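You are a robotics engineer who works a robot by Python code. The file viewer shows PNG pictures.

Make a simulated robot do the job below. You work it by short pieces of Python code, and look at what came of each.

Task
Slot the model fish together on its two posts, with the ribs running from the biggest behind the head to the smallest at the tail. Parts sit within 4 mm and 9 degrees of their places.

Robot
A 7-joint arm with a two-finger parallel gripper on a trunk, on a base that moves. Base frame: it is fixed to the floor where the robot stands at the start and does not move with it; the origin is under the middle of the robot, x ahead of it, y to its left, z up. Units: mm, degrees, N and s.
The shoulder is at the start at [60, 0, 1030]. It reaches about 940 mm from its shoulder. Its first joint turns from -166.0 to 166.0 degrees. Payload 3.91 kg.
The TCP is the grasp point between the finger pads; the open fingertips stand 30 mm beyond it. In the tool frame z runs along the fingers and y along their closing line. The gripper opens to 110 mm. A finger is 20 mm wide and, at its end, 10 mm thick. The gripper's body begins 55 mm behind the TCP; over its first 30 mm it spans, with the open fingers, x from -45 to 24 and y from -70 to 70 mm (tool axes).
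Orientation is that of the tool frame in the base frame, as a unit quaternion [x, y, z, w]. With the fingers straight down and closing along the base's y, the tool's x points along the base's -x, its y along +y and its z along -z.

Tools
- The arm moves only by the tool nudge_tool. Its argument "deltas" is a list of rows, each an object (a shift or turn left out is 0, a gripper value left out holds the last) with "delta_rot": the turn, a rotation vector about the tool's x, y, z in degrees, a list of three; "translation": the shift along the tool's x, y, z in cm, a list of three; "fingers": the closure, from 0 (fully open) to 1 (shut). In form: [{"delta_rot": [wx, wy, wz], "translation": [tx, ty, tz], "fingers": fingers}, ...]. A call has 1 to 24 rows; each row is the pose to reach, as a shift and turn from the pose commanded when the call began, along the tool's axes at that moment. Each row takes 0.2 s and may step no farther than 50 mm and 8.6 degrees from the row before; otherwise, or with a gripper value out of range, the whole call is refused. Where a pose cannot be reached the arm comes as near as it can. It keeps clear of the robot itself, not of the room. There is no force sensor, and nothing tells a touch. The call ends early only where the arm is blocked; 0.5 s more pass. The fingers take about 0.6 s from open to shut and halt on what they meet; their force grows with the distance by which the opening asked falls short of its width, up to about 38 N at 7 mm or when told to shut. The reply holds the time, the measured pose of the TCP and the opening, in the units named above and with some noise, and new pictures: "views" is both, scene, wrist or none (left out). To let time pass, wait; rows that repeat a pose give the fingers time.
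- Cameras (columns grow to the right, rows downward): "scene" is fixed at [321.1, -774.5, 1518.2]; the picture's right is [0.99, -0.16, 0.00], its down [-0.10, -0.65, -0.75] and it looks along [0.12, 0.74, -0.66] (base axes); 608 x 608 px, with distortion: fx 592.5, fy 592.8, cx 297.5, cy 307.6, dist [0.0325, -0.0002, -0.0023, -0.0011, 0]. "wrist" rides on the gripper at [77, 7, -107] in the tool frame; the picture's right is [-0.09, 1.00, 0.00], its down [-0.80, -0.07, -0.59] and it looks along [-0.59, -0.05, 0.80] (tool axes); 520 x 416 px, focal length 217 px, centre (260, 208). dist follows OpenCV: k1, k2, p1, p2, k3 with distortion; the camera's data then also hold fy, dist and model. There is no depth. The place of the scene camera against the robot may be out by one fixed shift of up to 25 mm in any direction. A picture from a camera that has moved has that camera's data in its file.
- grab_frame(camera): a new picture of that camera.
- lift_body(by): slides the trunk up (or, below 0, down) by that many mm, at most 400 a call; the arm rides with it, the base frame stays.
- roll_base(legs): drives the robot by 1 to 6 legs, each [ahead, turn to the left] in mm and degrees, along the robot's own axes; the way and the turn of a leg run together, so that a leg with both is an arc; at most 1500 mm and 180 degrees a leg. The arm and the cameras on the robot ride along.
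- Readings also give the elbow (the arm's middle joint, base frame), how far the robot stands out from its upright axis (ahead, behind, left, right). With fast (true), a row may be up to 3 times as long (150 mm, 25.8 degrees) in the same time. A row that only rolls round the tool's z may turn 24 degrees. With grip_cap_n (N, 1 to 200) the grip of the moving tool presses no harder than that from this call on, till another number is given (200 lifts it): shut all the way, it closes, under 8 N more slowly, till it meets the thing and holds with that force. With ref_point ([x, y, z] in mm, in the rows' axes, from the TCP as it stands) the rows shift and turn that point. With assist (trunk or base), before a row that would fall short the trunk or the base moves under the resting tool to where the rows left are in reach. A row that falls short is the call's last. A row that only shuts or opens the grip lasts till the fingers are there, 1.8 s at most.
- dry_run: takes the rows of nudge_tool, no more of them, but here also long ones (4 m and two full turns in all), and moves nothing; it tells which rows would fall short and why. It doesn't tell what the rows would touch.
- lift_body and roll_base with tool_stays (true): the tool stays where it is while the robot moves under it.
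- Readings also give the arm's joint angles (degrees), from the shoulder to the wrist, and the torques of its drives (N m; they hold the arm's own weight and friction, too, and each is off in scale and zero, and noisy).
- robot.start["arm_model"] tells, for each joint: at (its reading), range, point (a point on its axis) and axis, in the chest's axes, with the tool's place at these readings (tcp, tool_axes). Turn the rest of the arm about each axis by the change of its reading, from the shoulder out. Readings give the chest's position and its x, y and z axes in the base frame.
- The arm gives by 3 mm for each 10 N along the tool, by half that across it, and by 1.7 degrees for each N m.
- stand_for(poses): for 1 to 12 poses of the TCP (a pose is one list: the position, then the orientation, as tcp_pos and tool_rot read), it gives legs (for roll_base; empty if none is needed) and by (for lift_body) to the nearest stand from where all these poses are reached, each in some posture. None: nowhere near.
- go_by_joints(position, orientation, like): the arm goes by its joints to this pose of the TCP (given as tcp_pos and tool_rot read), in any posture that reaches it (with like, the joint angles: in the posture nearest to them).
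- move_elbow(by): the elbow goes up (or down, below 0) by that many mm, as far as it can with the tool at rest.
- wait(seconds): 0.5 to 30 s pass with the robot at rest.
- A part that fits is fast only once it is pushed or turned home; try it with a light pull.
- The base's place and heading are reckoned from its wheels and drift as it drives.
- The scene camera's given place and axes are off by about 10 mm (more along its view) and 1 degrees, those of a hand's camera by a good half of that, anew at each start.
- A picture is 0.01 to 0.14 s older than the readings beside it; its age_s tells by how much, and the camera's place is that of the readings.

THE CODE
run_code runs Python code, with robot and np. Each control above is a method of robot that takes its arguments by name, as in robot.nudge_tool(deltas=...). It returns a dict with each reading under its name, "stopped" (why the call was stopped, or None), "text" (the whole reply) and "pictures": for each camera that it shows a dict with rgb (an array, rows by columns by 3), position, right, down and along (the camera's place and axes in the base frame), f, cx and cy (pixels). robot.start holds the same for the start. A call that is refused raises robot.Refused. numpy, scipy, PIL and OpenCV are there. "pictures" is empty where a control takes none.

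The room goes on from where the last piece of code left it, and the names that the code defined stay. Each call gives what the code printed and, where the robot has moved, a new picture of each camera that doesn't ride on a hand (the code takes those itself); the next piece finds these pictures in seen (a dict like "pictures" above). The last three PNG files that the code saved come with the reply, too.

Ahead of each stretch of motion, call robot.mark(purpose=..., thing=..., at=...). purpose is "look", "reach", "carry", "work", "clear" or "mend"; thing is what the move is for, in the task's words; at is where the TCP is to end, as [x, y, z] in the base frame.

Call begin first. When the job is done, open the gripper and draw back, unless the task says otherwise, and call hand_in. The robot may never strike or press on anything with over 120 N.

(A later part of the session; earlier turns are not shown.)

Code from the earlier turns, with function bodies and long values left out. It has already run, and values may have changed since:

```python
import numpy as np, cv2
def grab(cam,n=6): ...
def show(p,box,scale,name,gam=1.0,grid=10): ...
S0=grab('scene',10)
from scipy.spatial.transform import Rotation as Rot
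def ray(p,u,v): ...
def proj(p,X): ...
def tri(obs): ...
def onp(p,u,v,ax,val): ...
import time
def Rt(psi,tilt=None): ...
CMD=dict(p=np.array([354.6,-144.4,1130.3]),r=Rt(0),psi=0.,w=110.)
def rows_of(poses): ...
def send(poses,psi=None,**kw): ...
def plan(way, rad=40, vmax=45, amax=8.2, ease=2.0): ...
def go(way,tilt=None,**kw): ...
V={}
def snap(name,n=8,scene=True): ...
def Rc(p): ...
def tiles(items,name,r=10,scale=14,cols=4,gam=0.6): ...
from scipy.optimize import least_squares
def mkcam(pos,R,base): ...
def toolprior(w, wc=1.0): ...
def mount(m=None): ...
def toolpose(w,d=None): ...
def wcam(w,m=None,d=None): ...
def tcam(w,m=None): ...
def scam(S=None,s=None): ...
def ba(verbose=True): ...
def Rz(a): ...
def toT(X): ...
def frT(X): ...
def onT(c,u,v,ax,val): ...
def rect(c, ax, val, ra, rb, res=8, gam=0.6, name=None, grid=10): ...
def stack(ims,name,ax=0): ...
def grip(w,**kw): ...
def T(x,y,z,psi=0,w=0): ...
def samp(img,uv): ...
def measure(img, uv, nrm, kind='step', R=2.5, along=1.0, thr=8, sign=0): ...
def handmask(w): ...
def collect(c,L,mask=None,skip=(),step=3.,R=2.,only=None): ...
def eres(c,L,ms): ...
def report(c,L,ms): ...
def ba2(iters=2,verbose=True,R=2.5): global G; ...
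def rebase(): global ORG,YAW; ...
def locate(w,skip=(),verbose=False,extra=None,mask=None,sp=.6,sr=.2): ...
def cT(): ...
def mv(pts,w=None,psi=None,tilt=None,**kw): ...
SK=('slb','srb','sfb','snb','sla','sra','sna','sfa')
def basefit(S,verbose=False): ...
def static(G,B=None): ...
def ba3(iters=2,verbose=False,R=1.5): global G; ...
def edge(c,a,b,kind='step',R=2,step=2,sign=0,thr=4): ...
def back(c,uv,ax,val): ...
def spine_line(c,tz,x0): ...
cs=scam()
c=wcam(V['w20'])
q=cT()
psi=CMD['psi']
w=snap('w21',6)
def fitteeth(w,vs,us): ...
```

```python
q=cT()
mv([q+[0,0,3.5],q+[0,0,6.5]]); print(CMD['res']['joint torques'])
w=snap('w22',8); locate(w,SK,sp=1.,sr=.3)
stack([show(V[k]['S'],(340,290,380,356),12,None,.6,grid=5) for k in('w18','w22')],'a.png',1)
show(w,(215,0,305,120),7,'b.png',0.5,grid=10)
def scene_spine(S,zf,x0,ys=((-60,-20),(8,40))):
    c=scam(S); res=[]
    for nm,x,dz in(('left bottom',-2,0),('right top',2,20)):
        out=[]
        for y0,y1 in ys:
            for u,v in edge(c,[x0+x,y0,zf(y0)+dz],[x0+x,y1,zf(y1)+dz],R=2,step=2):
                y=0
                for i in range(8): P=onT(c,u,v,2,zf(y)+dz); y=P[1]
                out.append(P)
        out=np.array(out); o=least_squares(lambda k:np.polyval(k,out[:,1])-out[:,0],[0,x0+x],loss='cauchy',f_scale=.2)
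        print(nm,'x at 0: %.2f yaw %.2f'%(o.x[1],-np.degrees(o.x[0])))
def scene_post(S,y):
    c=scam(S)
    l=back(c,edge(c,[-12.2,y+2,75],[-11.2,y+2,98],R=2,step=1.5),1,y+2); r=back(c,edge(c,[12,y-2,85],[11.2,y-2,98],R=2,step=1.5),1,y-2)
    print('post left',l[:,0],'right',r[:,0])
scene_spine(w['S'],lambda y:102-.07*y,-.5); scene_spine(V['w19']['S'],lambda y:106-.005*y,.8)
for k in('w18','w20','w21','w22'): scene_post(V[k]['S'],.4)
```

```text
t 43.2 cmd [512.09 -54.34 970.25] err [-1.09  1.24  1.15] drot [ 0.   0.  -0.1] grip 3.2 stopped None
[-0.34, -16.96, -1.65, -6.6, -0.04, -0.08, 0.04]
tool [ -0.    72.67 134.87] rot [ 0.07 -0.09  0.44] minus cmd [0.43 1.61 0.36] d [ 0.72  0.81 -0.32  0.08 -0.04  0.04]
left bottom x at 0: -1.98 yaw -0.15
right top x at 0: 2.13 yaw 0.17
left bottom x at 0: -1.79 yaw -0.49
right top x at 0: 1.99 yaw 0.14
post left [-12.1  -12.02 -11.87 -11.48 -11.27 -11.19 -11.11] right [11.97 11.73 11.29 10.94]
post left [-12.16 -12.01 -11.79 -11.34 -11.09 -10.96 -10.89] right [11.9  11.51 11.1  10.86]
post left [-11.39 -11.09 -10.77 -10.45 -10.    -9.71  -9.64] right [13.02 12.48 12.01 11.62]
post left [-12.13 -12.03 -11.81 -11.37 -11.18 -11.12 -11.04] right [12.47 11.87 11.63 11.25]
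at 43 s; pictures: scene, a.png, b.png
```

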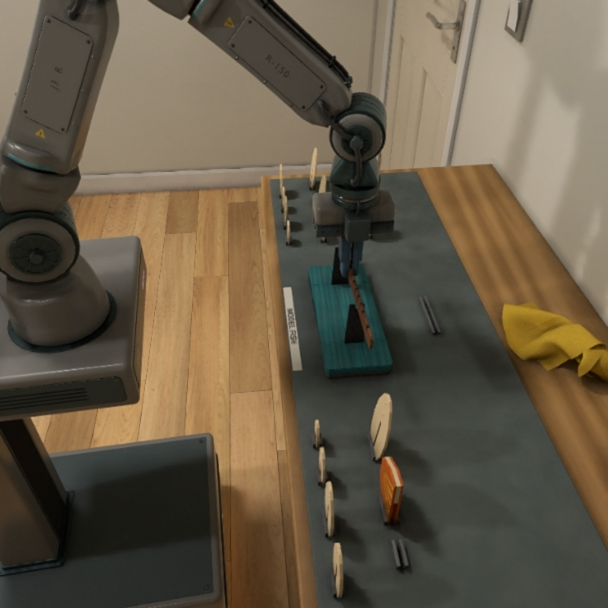

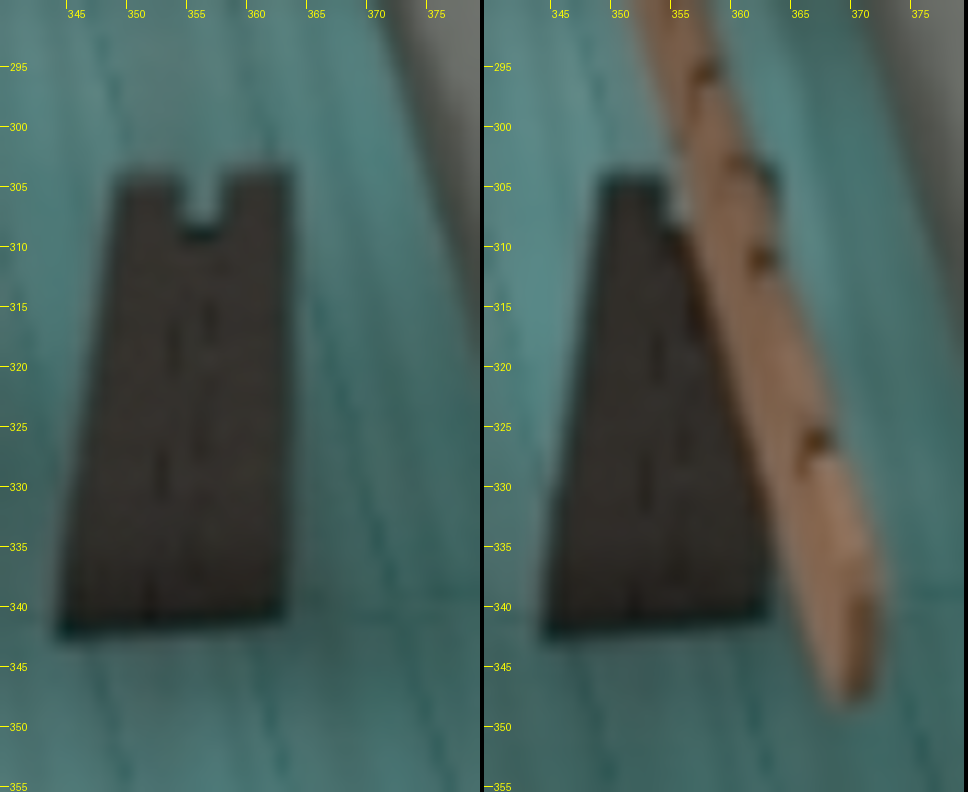

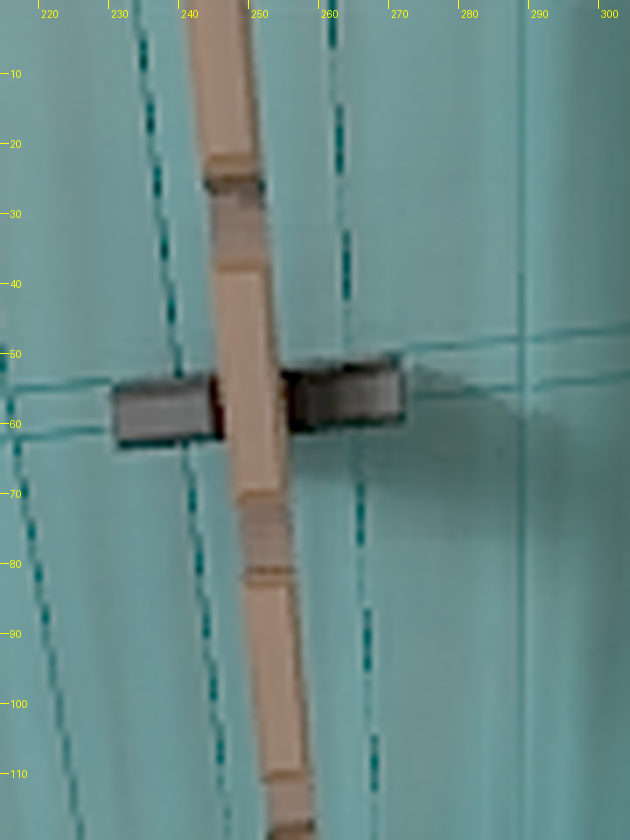

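```python
robot.mark(purpose='work',thing='spine',at=frT([-.4,72,125]).tolist())
q=cT()+[.1,-.6,0]
mv([q+[0,0,-2],q+[0,0,-6],q+[0,0,-10],q+[0,0,-14.5]]); print(CMD['res']['joint torques'])
w=snap('w23',8); locate(w,SK,sp=2.,sr=.3)
stack([show(V[k]['S'],(340,290,380,366),12,None,.6,grid=5) for k in('w22','w23')],'a.png',1)
stack([show(V[k],(225,10,280,190),7,None,.5,grid=10) for k in('w19','w23')],'c.png',1)
```

```text
t 44.2 cmd [512.16 -54.95 955.75] err [ 0.34 -0.05  4.05] drot [ 0.49 -0.01 -0.02] grip 3.5 stopped None
[-0.16, -14.06, -1.19, -4.83, -0.02, -0.23, -0.04]
tool [  0.68  71.95 123.96] rot [ 0.48 -0.16  0.51] minus cmd [1.02 1.5  3.94] d [ 0.74  1.    0.97  0.13 -0.07  0.08]
at 44 s; pictures: scene, a.png, c.png
```

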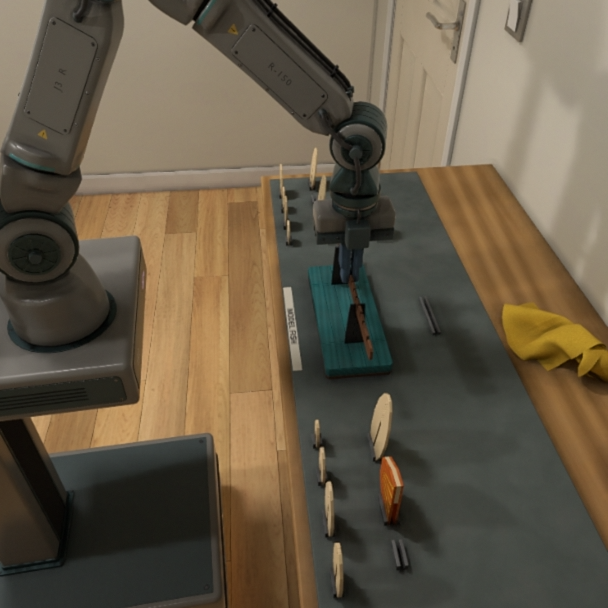

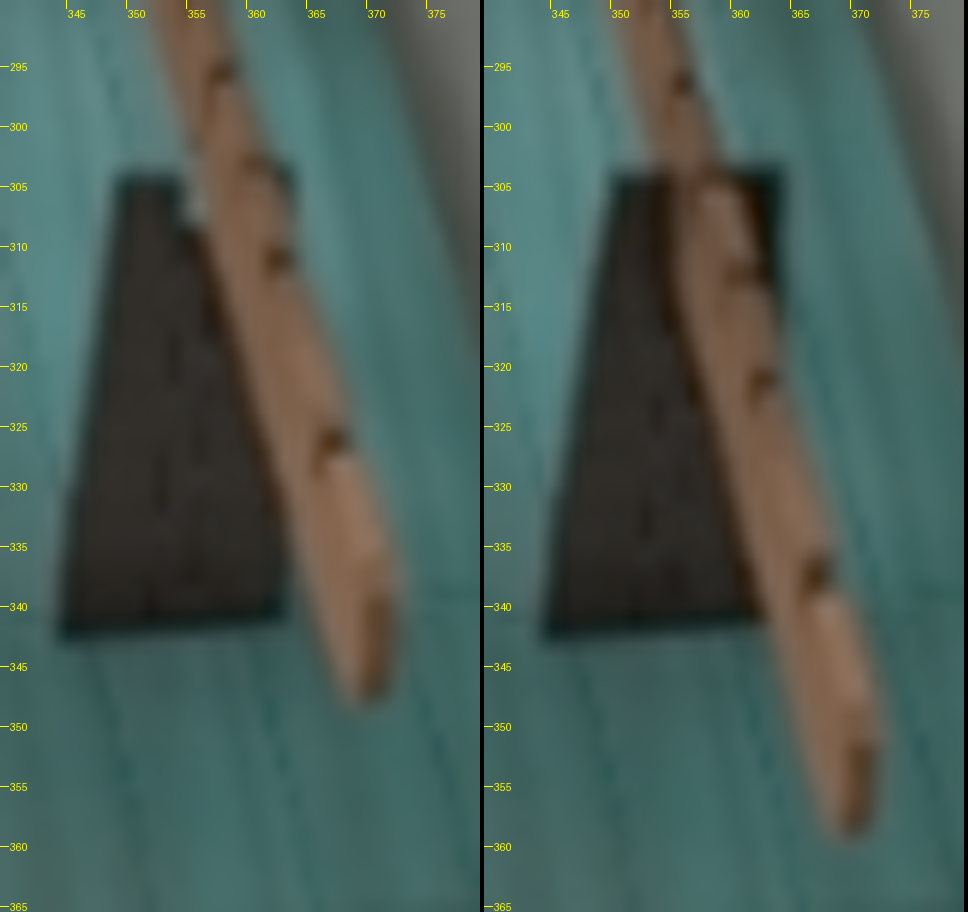

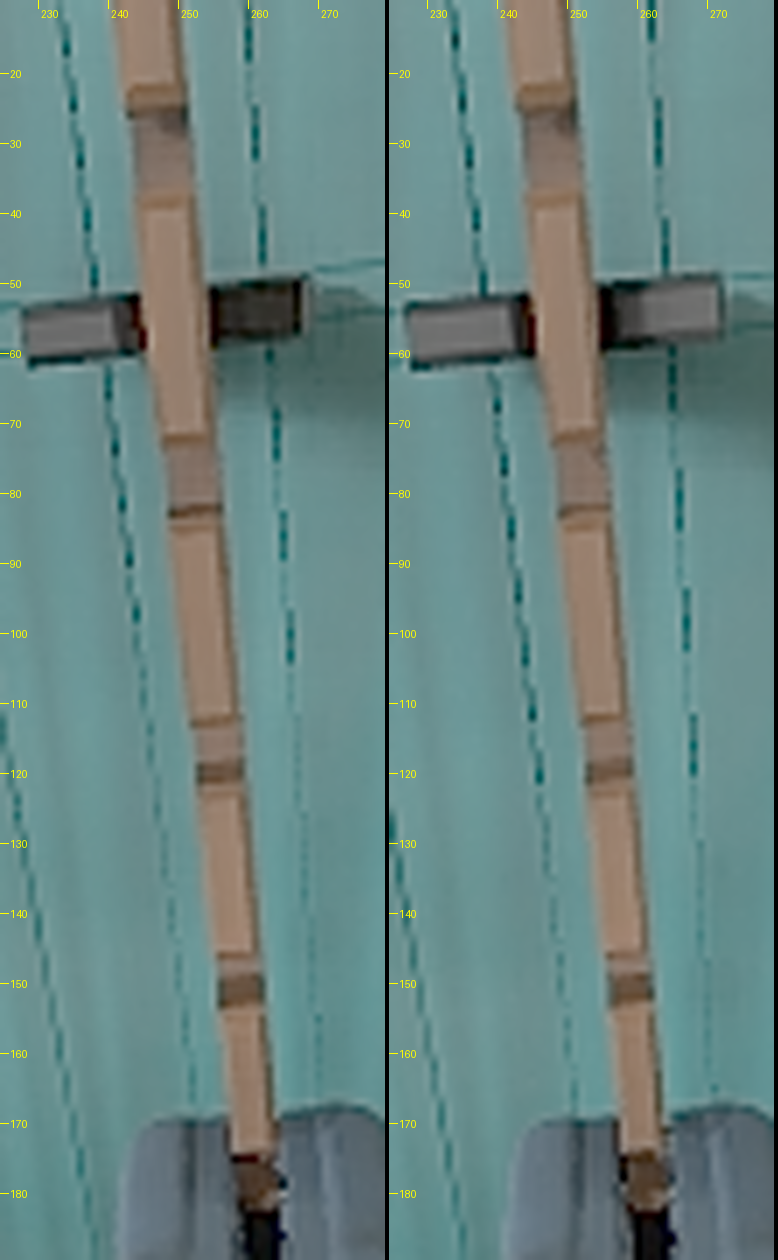

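```python
for k in('w14','w16','w6','w11'): locate(V[k],SK,sp=.6 if k=='w14' else 3)
cs=scam()
HOLD=dict(a1=(288.3,245),a2=(286,229),a3=(283.5,212.5),a4=(281.5,198),b1=(323.2,242),b2=(319,224),b4=(311.5,189.5),c1=(368.7,238.5),c2=(362,217),head=(355.5,199.3),
  d1=(317,447.5),d2=(322.5,485),d3=(329.7,537),d4=(338,597),e1=(377,461),tail=(391,524))
for n,uv in HOLD.items(): print(n,onT(cs,*uv,2,0))
stack([rect(wcam(V['w15']),0,83,(275,440),(-10,125),4,.7),rect(wcam(V['w13']),0,83,(340,540),(-10,125),4,.7)],'a.png',1)
stack([rect(wcam(V['w4']),0,0,(-220,-130),(-10,125),4,.7),rect(wcam(V['w2']),0,-74,(-400,-260),(-10,125),4,.7),rect(wcam(V['w3']),0,-74,(-400,-260),(-10,125),4,.7)],'b.png',1)
```

```text
tool [ -7.42 452.28  83.26] rot [  0.32  -0.03 179.83] minus cmd [ 0.13 -0.2   1.74] d [-0.42  0.03  0.37  0.    0.05 -0.01]
tool [  0.74 144.61  90.52] rot [-0.04 -0.01 89.93] minus cmd [-0.3   0.47  3.51] d [ 0.3   0.13  0.53 -0.1   0.05  0.05]
tool [ 0.68 -0.53 97.99] rot [ 0.22 -0.35 89.89] minus cmd [-0.18 -0.32 -0.97] d [-0.77 -0.62 -0.87  0.35 -0.31  0.22]
tool [ 0.07 -0.23 93.43] rot [-0.02 -0.26 89.88] minus cmd [-0.79 -0.02  0.41] d [-0.4  -0.14 -0.11  0.1  -0.25  0.22]
a1 [-76.66 298.92   0.  ]
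a2 [-76.68 354.24   0.  ]
a3 [-76.97 415.59   0.  ]
a4 [-76.82 473.42   0.  ]
b1 [ -8.15 302.18   0.  ]
b2 [ -8.65 365.57   0.  ]
b4 [ -8.54 502.41   0.  ]
c1 [ 82.13 304.99   0.  ]
c2 [ 82.53 382.36   0.  ]
head [ 80.78 452.19   0.  ]
d1 [ -76.93 -171.27    0.  ]
d2 [ -76.72 -228.32    0.  ]
d3 [ -76.95 -297.75    0.  ]
d4 [ -77.17 -366.48    0.  ]
e1 [  -0.87 -199.88   -0.  ]
tail [  -1.41 -288.52    0.  ]
at 44 s; pictures: a.png, b.png
```

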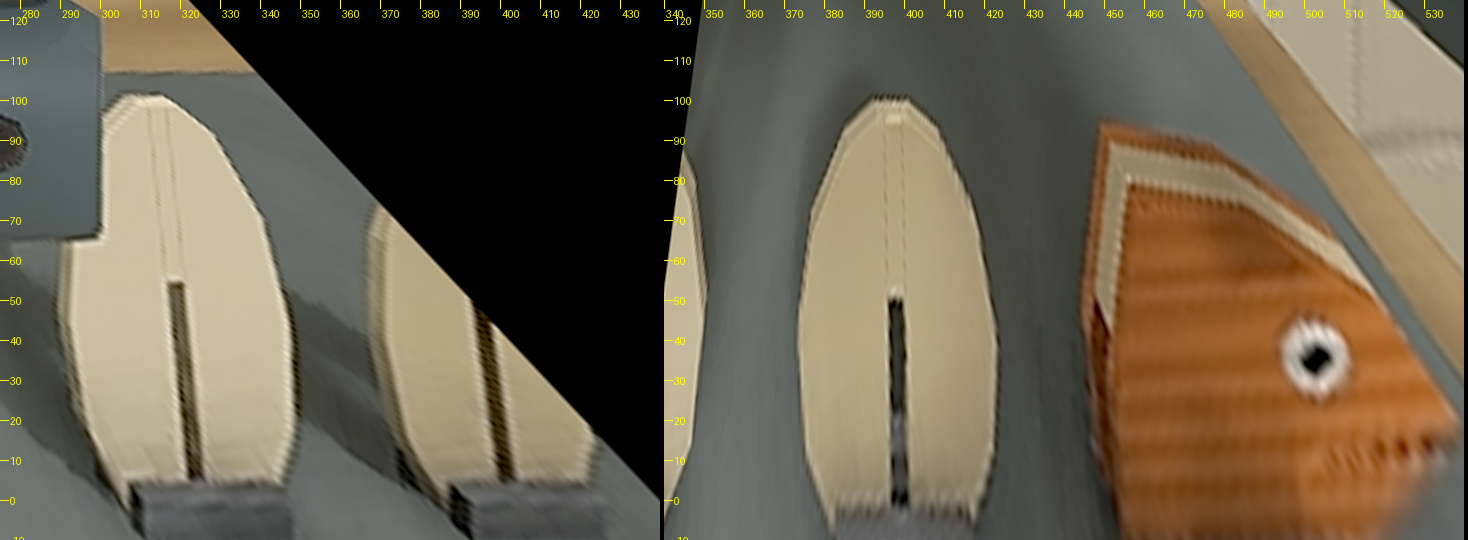

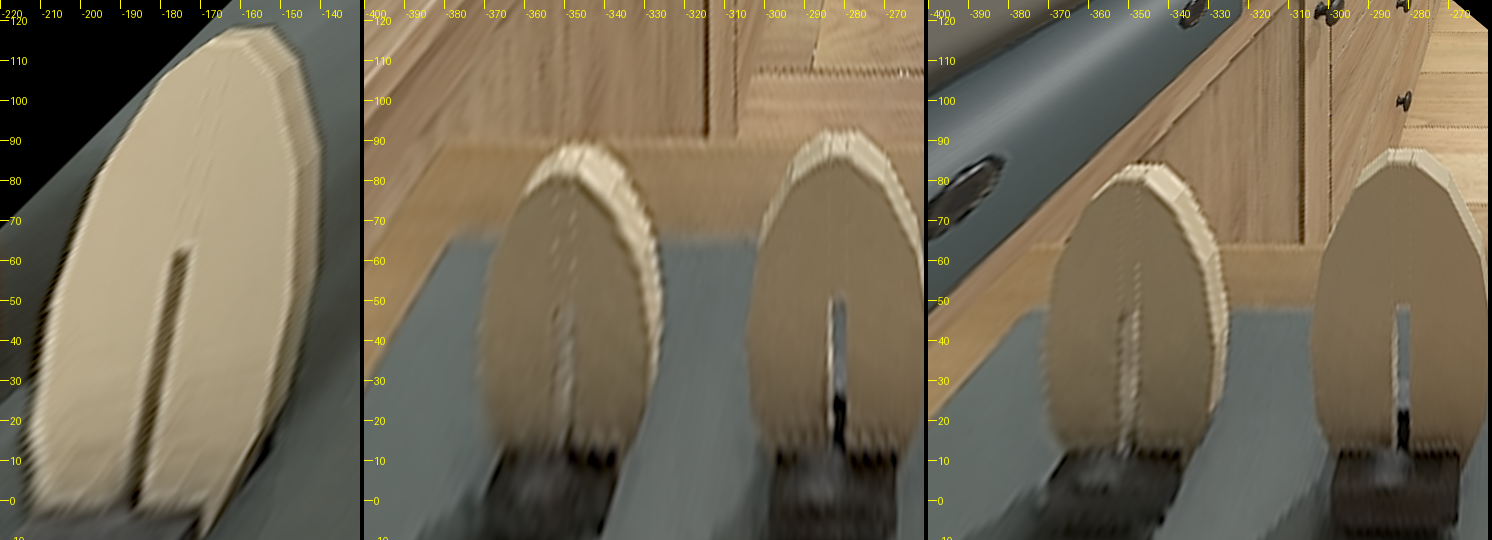

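```python
show(V['w14'],(0,20,200,200),6,'a.png',.8,grid=10)
stack([rect(wcam(V['w13']),0,83,(365,430),(-10,110),8,1.2,grid=5),rect(wcam(V['w14']),0,83,(365,430),(-10,110),8,1.2,grid=5)],'b.png',1)
show(V['w3'],(60,0,220,220),5,'c.png',.8,grid=10)
```

```text
at 44 s; pictures: a.png, b.png, c.png
```

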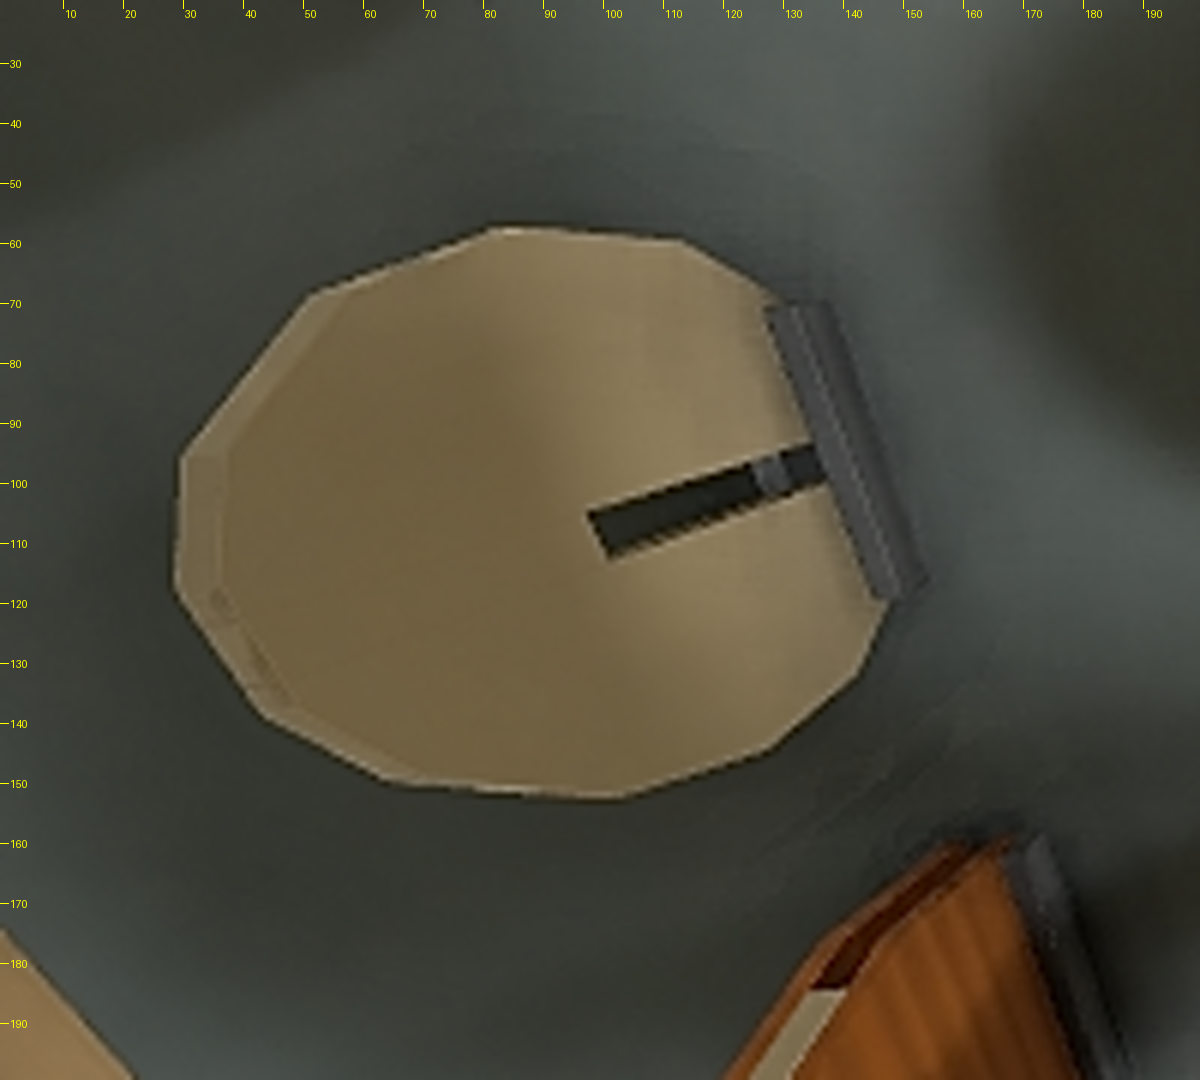

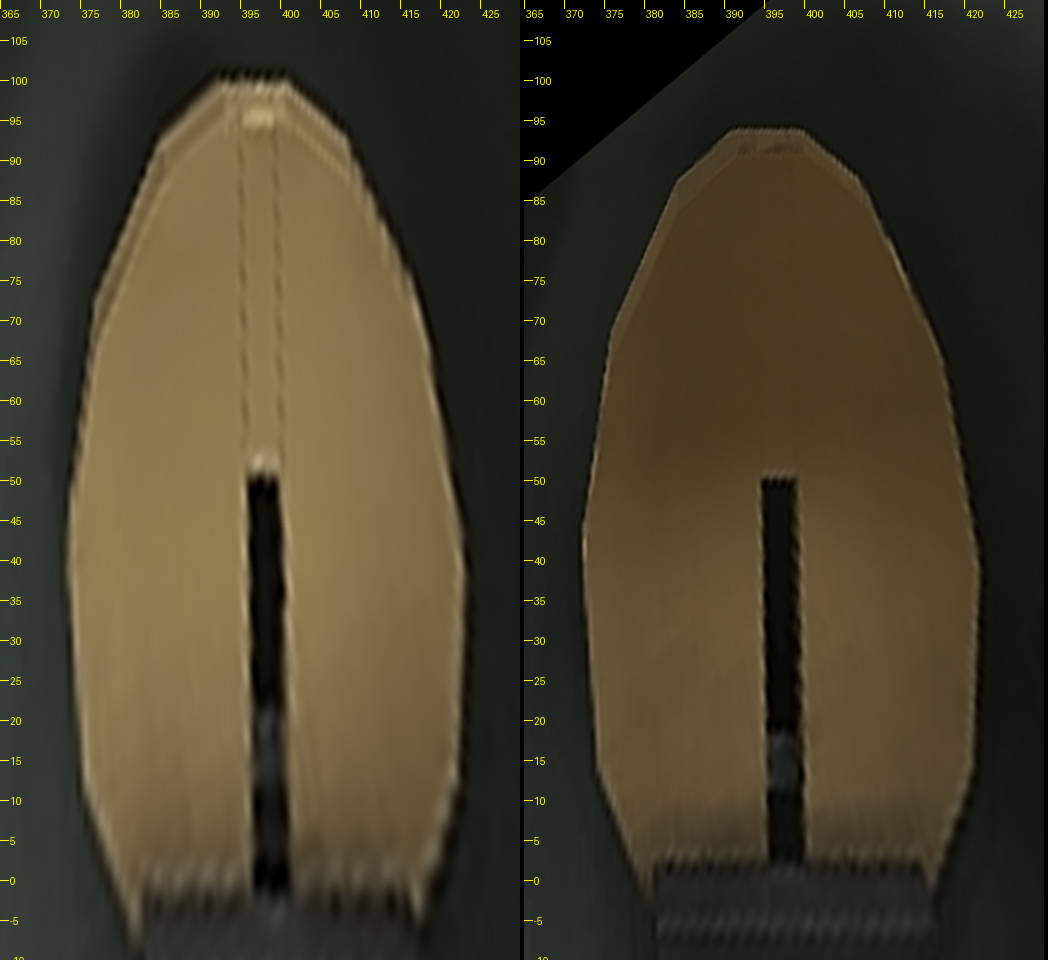

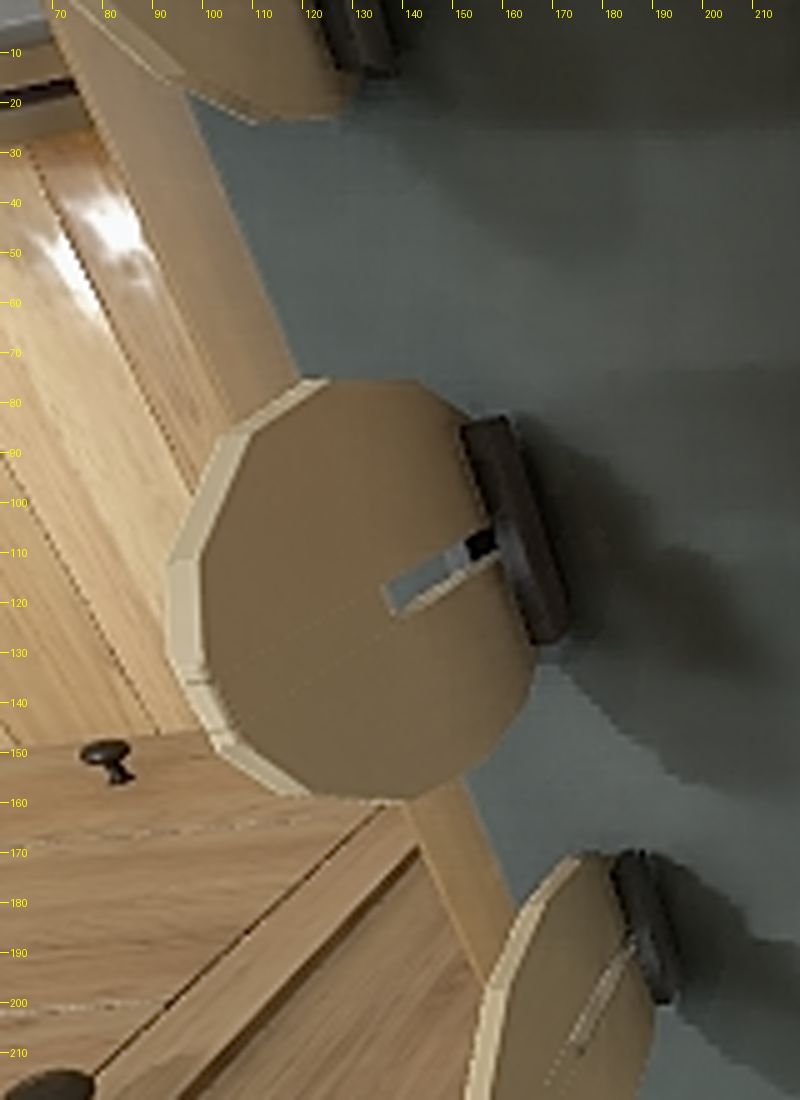

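```python
from scipy.spatial import ConvexHull
SH=np.array([.175,.475,.845,1.,.955,.70, .93,.73,.46,.20,.58])   # widths of 6 vertices, heights of 4, slot top
def outline(a,H,SH=None):
    SH=globals()['SH'] if SH is None else SH
    u=SH[:6]*a; h=np.r_[1,SH[6:10],0]*H
    return np.r_[np.c_[u,h],np.c_[-u,h][::-1]]
def ribverts(p,SH=None):
    # p: x, y, lean (deg, top to +x), yaw, a, H ; 24 vertices in the table frame
    o=outline(p[4],p[5],SH); P=np.r_[np.c_[np.full(12,-2.),o],np.c_[np.full(12,2.),o]]
    return P@(Rz(p[3])@Rot.from_euler('y',p[2],degrees=True).as_matrix()).T+[p[0],p[1],0]
def hulledges(c,P):
    if ((frT(P)-c['position'])@c['along']).min()<25: return []
    uv=proj(c,frT(P)); h=ConvexHull(uv).vertices
    return [(h[i],h[(i+1)%len(h)]) for i in range(len(h))]
def sil_measure(c,P,mask,R,zmin=None,step=2.5):
    out=[]; uv=proj(c,frT(P)); cen=uv.mean(0); H,Wd=c['rgb'].shape[:2]
    for i,j in hulledges(c,P):
        l=np.linalg.norm(uv[j]-uv[i]); n=int((l-2)/step)
        if l<2.2: continue
        t=(np.arange(max(n,1))+.5)/max(n,1); t=(1+t*(l-2))/l
        X=P[i]+t[:,None]*(P[j]-P[i]); q=proj(c,frT(X)); d=(uv[j]-uv[i])/l; nr=np.array([-d[1],d[0]]); nr*=np.sign(nr@(uv[i]-cen)); N=np.tile(nr,(len(t),1))
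        ins=(q[:,0]>5)&(q[:,0]<Wd-6)&(q[:,1]>5)&(q[:,1]<H-6)
        if zmin is not None: ins&=X[:,2]>zmin
        if not ins.any(): continue
        t,q,N=t[ins],q[ins],N[ins]
        off,ok,st=measure(c['rgb'],q,N,'step',R=R,along=.7,thr=7)
        if mask is not None: ok&=~mask[q[:,1].round().astype(int),q[:,0].round().astype(int)]
        for k in np.where(ok)[0]: out.append((i,j,t[k],*(q[k]+off[k]*N[k]),*N[k]))
    return np.array(out).reshape(-1,7)
def sil_res(c,P,M):
    i=M[:,0].astype(int);j=M[:,1].astype(int)
    return np.sum((proj(c,frT(P[i]+M[:,2:3]*(P[j]-P[i])))-M[:,3:5])*M[:,5:7],1)
TOPS=dict(a1=(287.6,219.3),a2=(285,194.8),a3=(283,185.8),a4=(280.2,163.3),b1=(323,210),b2=(323.3,174.5),b4=(315,147.3),c1=(374.8,190),c2=(366.8,174.5),
 d1=(316.5,418.8),d2=(321.5,446.3),d3=(328.6,480.3),d4=(336.7,541.7),e1=(385.3,392.4))
RIB={}
for n,uv in TOPS.items():
    h=onT(cs,*HOLD[n],2,0); a=20
    for i in range(5):
        y=h[1]+.7*a; t=onT(cs,*uv,1,y+.2*a); a=t[2]*.275
    RIB[n]=np.array([h[0],y,np.degrees((t[0]-h[0])/t[2]),0,a,t[2]]); print(n,RIB[n])
def overlay(c,box,scale,Ps,name=None,gam=.7):
    from PIL import ImageDraw
    I=show(c,box,scale,None,gam,grid=20);d=ImageDraw.Draw(I)
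    for P in Ps:
        uv=(proj(c,frT(P))-box[:2]+.5)*scale
        for i,j in hulledges(c,P): d.line([*uv[i],*uv[j]],fill=(255,0,0))
    if name: I.save(name)
    return I
Ps=[ribverts(p) for p in RIB.values()]
overlay(wcam(V['w12']),(200,50,440,250),5,Ps,'a.png');overlay(wcam(V['w1']),(120,100,330,240),5,Ps,'b.png')
```

```text
a1 [-76.66 308.62   0.48   0.    13.86  50.39]
a2 [-76.68 367.34   0.46   0.    18.71  68.02]
a3 [-76.97 426.11   1.16   0.    15.03  54.67]
a4 [-76.82 487.32   0.16   0.    19.86  72.2 ]
b1 [ -8.15 314.25  -0.01   0.    17.23  62.67]
b2 [ -8.65 384.33   5.5    0.    26.8   97.46]
b4 [ -8.54 519.36   5.77   0.    24.21  88.05]
c1 [ 82.13 323.01   5.29   0.    25.74  93.59]
c2 [ 82.53 398.71   4.99   0.    23.37  84.97]
d1 [ -76.93 -162.22   -0.16    0.     12.83   46.66]
d2 [ -76.72 -216.49   -0.76    0.     16.83   61.2 ]
d3 [ -76.95 -281.21   -0.77    0.     23.75   86.36]
d4 [ -77.17 -350.65   -1.25    0.     22.84   83.07]
e1 [  -0.87 -179.51    3.46    0.     29.2   106.2 ]
at 44 s; pictures: a.png, b.png
```

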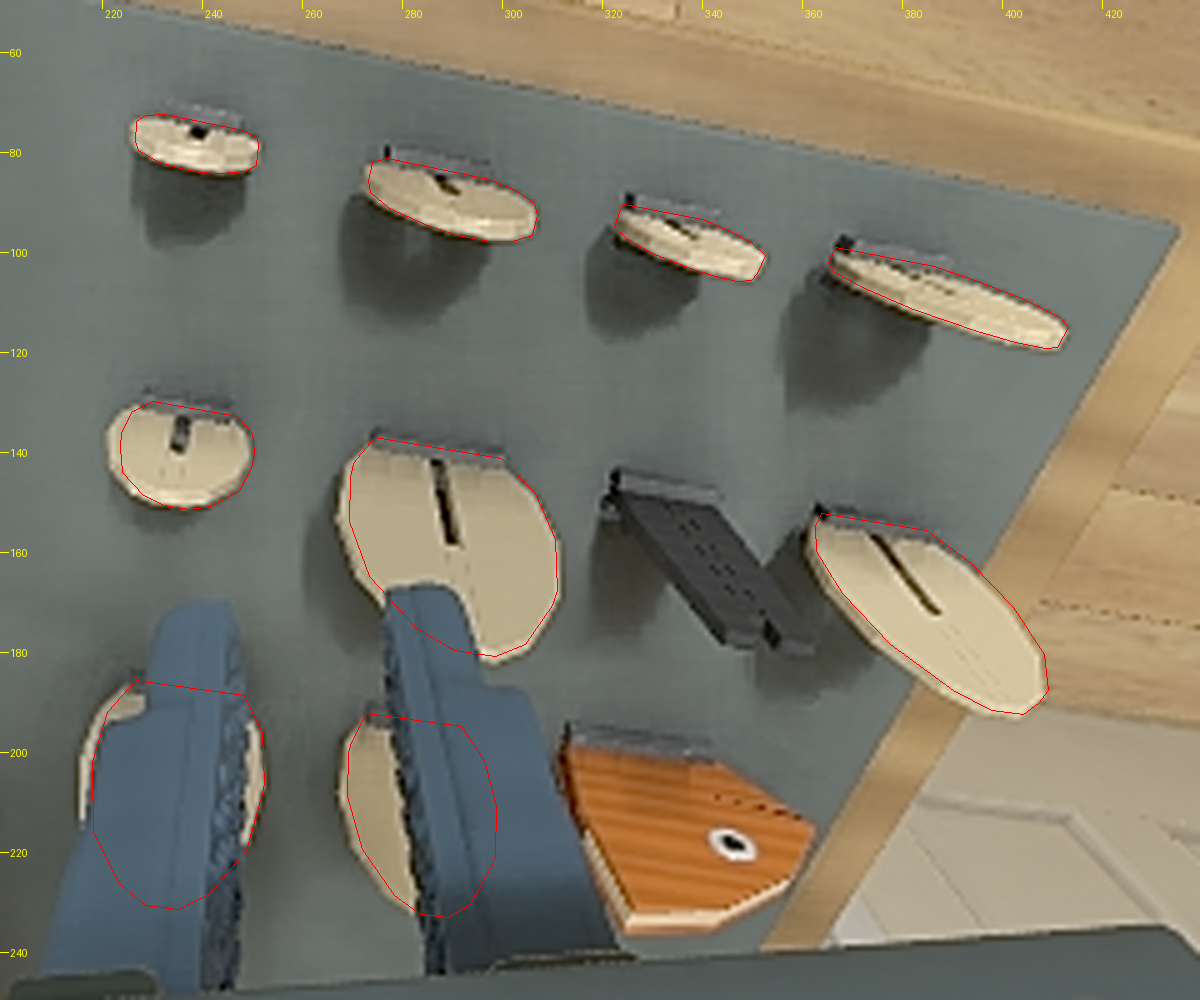

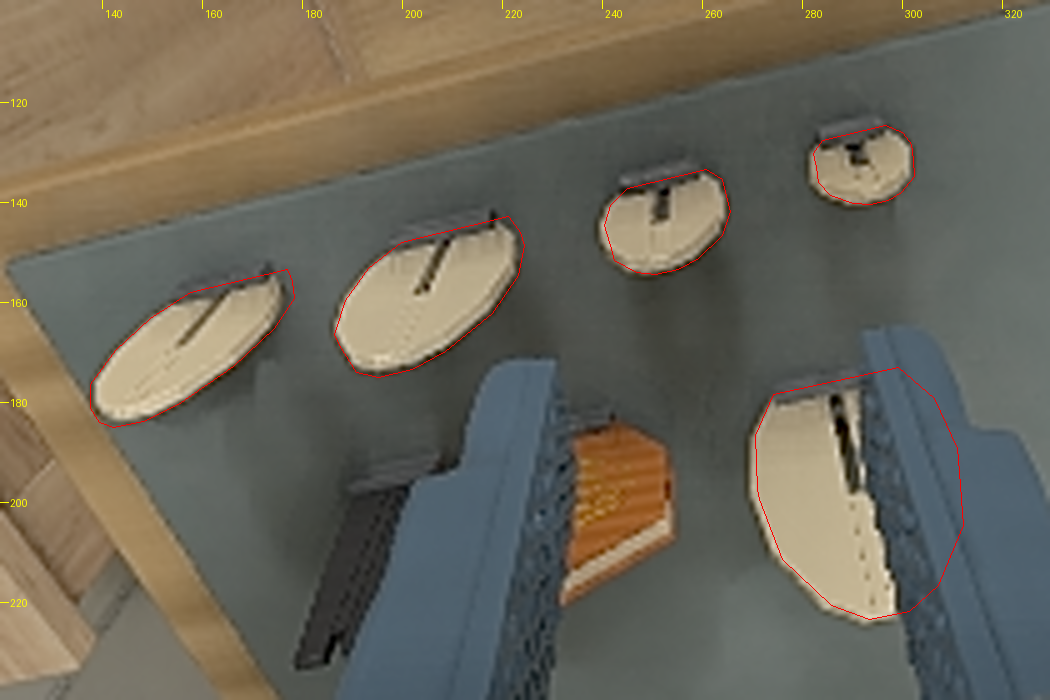

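```python
from scipy.sparse import lil_matrix
def ribmask(c,n,present,hm):
    m=np.zeros(c['rgb'].shape[:2],np.uint8); o=toT(c['position']); dn=np.linalg.norm(ribverts(RIB[n]).mean(0)-o)
    for k in present:
        if k==n: continue
        P=ribverts(RIB[k])
        if ((frT(P)-c['position'])@c['along']).min()<25: continue
        cv2.fillConvexPoly(m,cv2.convexHull(proj(c,frT(P)).round().astype(np.int32)),1)
    m=cv2.dilate(m,np.ones((3,3),np.uint8))>0
    return m if hm is None else m|hm
def fitribs(views,names,Rs=(3,2,1.3),shape=True,free=()):
    global SH
    for R in Rs:
        MS=[]
        for v in views:
            c=scam(S0) if v=='S' else wcam(V[v]); hm=None if v=='S' else handmask(V[v])
            for n in names:
                M=sil_measure(c,ribverts(RIB[n]),ribmask(c,n,names,hm),R if v!='S' else min(R,1.5),zmin=12)
                if len(M): MS.append((v,n,M))
        x0=np.r_[np.ravel([RIB[n] for n in names]),SH,np.ravel([V[v]['d'] for v in free])]; k0=6*len(names)
        def f(x,det=False):
            p=dict(zip(names,x[:k0].reshape(-1,6)));sh=x[k0:k0+11]; D=dict(zip(free,x[k0+11:].reshape(-1,6)))
            C={v:(scam(S0) if v=='S' else wcam(V[v],d=D.get(v))) for v in views}; PV={n:ribverts(p[n],sh) for n in names}; r=[]
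            for v,n,M in MS:
                e=sil_res(C[v],PV[n],M); r.append(e/np.sqrt(1+(e/.5)**2)/(.5 if v=='S' else .3)/np.sqrt(max(1,len(e)/10)))
                if det: INFO.setdefault(n,[]).append('%s %d %.2f/%.2f'%(v,len(e),np.median(e),np.median(np.abs(e))))
            r+=[np.array([p[n][3]/.7 for n in names]),np.array([(p[n][0]-HX[n])/.7 for n in names]),(sh-SH)/(.05 if shape else 1e-4),[(sh[3]-1)/1e-4]]
            r+=[np.r_[D[v][:3]/.5,D[v][3:]/.13] for v in free]
            return np.concatenate(r)
        o=least_squares(f,x0,max_nfev=6,x_scale='jac')
        for i,n in enumerate(names): RIB[n]=o.x[6*i:6*i+6]
        SH=o.x[k0:k0+11]
        for i,v in enumerate(free): V[v]['d']=o.x[k0+11+6*i:k0+17+6*i]
    INFO.clear(); f(o.x,True); sd=np.sqrt(np.diag(np.linalg.inv(o.jac.T@o.jac)))
    for n in sorted(names,key=lambda n:RIB[n][5]): i=names.index(n); print(n,RIB[n],'a/H %.3f'%(RIB[n][4]/RIB[n][5]),sd[6*i:6*i+6],INFO.get(n))
    print(SH*100,[V[v]['d'] for v in free])
INFO={}; HX={n:p[0] for n,p in RIB.items()}
t=time.time(); fitribs(['S','w0','w1','w2','w3','w4','w12','w13','w14','w15'],list(RIB),free=('w2','w3','w13','w14')); print(time.time()-t)
Ps=[ribverts(p) for p in RIB.values()]
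overlay(wcam(V['w12']),(200,50,440,250),5,Ps,'a.png');overlay(wcam(V['w1']),(120,100,330,240),5,Ps,'b.png');overlay(wcam(V['w13']),(80,0,370,240),4,Ps,'c.png')
```

```text
d1 [ -76.76 -163.51   -0.12   -0.56   13.21   44.52] a/H 0.297 [0.25 0.16 0.39 0.46 0.19 0.59] ['S 9 0.10/0.14', 'w0 8 0.13/0.15', 'w1 11 0.04/0.07', 'w4 22 0.16/0.18']
a1 [-76.25 308.28  -0.14   0.53  14.1   49.5 ] a/H 0.285 [0.25 0.21 0.38 0.4  0.24 0.73] ['S 5 0.12/0.12', 'w0 8 0.13/0.26', 'w12 8 0.11/0.14', 'w15 23 0.20/0.20']
a3 [-76.55 425.97   0.6   -0.16  15.74  53.27] a/H 0.295 [0.28 0.21 0.36 0.42 0.14 0.5 ] ['w0 3 1.09/1.09', 'w12 10 0.03/0.14', 'w13 12 0.08/0.12', 'w14 23 0.00/0.11']
d2 [ -76.6  -218.05   -0.24   -0.1    17.31   57.3 ] a/H 0.302 [0.26 0.15 0.39 0.46 0.17 0.47] ['S 10 0.09/0.39', 'w0 9 0.05/0.12', 'w1 10 -0.01/0.06', 'w2 10 -0.02/0.08', 'w3 14 -0.30/0.57', 'w4 1 0.07/0.07']
b1 [ -8.13 311.33  -0.97   0.22  17.33  64.78] a/H 0.268 [0.24 0.35 0.36 0.49 0.39 0.8 ] ['S 6 0.16/0.24', 'w0 9 0.02/0.13', 'w12 8 0.02/0.08', 'w15 27 0.00/0.12']
a2 [-76.01 366.73  -0.27  -0.05  19.6   66.49] a/H 0.295 [0.33 0.17 0.33 0.36 0.17 0.42] ['S 3 0.29/0.29', 'w0 14 0.07/0.18', 'w12 11 -0.00/0.07', 'w13 17 -0.04/0.15', 'w14 25 0.07/0.18']
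a4 [-76.22 486.67   0.1   -0.26  20.54  71.15] a/H 0.289 [0.25 0.34 0.26 0.31 0.26 0.56] ['S 10 0.19/0.25', 'w12 19 0.03/0.21', 'w13 19 0.06/0.18', 'w14 33 -0.01/0.09']
d4 [ -77.23 -352.75   -0.06    0.07   22.18   75.87] a/H 0.292 [0.25 0.24 0.24 0.26 0.18 0.39] ['S 19 0.00/0.12', 'w0 16 0.07/0.08', 'w1 18 -0.04/0.07', 'w2 16 -0.01/0.13', 'w3 34 0.04/0.11']
d3 [ -76.56 -282.65   -1.08    0.04   23.33   84.56] a/H 0.276 [0.24 0.18 0.24 0.34 0.12 0.39] ['S 20 -0.35/0.37', 'w0 17 0.03/0.14', 'w1 18 0.14/0.22', 'w2 13 0.03/0.56', 'w3 23 -0.07/0.15']
c2 [ 81.7  397.51   5.33  -0.36  24.9   85.73] a/H 0.290 [0.25 0.18 0.34 0.33 0.11 0.5 ] ['S 13 -0.07/0.12', 'w0 12 0.14/0.14', 'w12 9 -0.02/0.09', 'w13 43 -0.01/0.10', 'w14 90 -0.01/0.10', 'w15 15 -0.00/0.03']
b4 [ -8.29 515.83   5.59  -0.19  25.93  89.99] a/H 0.288 [0.34 0.51 0.28 0.46 0.47 0.78] ['S 14 0.07/0.33', 'w12 27 -0.00/0.05', 'w13 25 0.04/0.18']
c1 [ 81.58 322.35   5.61  -0.03  26.06  94.22] a/H 0.277 [0.38 0.22 0.39 0.59 0.25 1.1 ] ['S 21 0.01/0.23', 'w13 17 0.00/0.12', 'w15 24 -0.02/0.09']
b2 [ -8.44 383.28   5.7   -0.21  28.64  99.3 ] a/H 0.288 [0.14 0.14 0.14 0.19 0.16 0.52] ['S 19 0.07/0.29', 'w0 26 0.08/0.09', 'w12 18 -0.07/0.07', 'w13 37 0.04/0.09', 'w14 58 0.02/0.11', 'w15 4 0.06/0.08']
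e1 [  -1.36 -181.16    5.87   -0.36   29.59  102.26] a/H 0.289 [0.28 0.2  0.21 0.33 0.24 0.46] ['S 29 0.13/0.31', 'w0 5 0.13/0.13', 'w1 14 -0.05/0.13', 'w4 71 -0.02/0.05']
[ 19.15  49.93  86.04 100.    91.79  65.19  92.73  71.2   45.1   20.61  58.  ] [array([ 0.49,  0.18, -0.08,  0.02, -0.09, -0.04]), array([ 0.07, -0.07,  0.06, -0.02, -0.02,  0.04]), array([-0.01, -0.75,  0.2 , -0.07,  0.05,  0.03]), array([-0.17,  0.43, -0.15, -0.01, -0.08, -0.02])]
49.36171531677246
at 44 s; pictures: a.png, b.png, c.png
```

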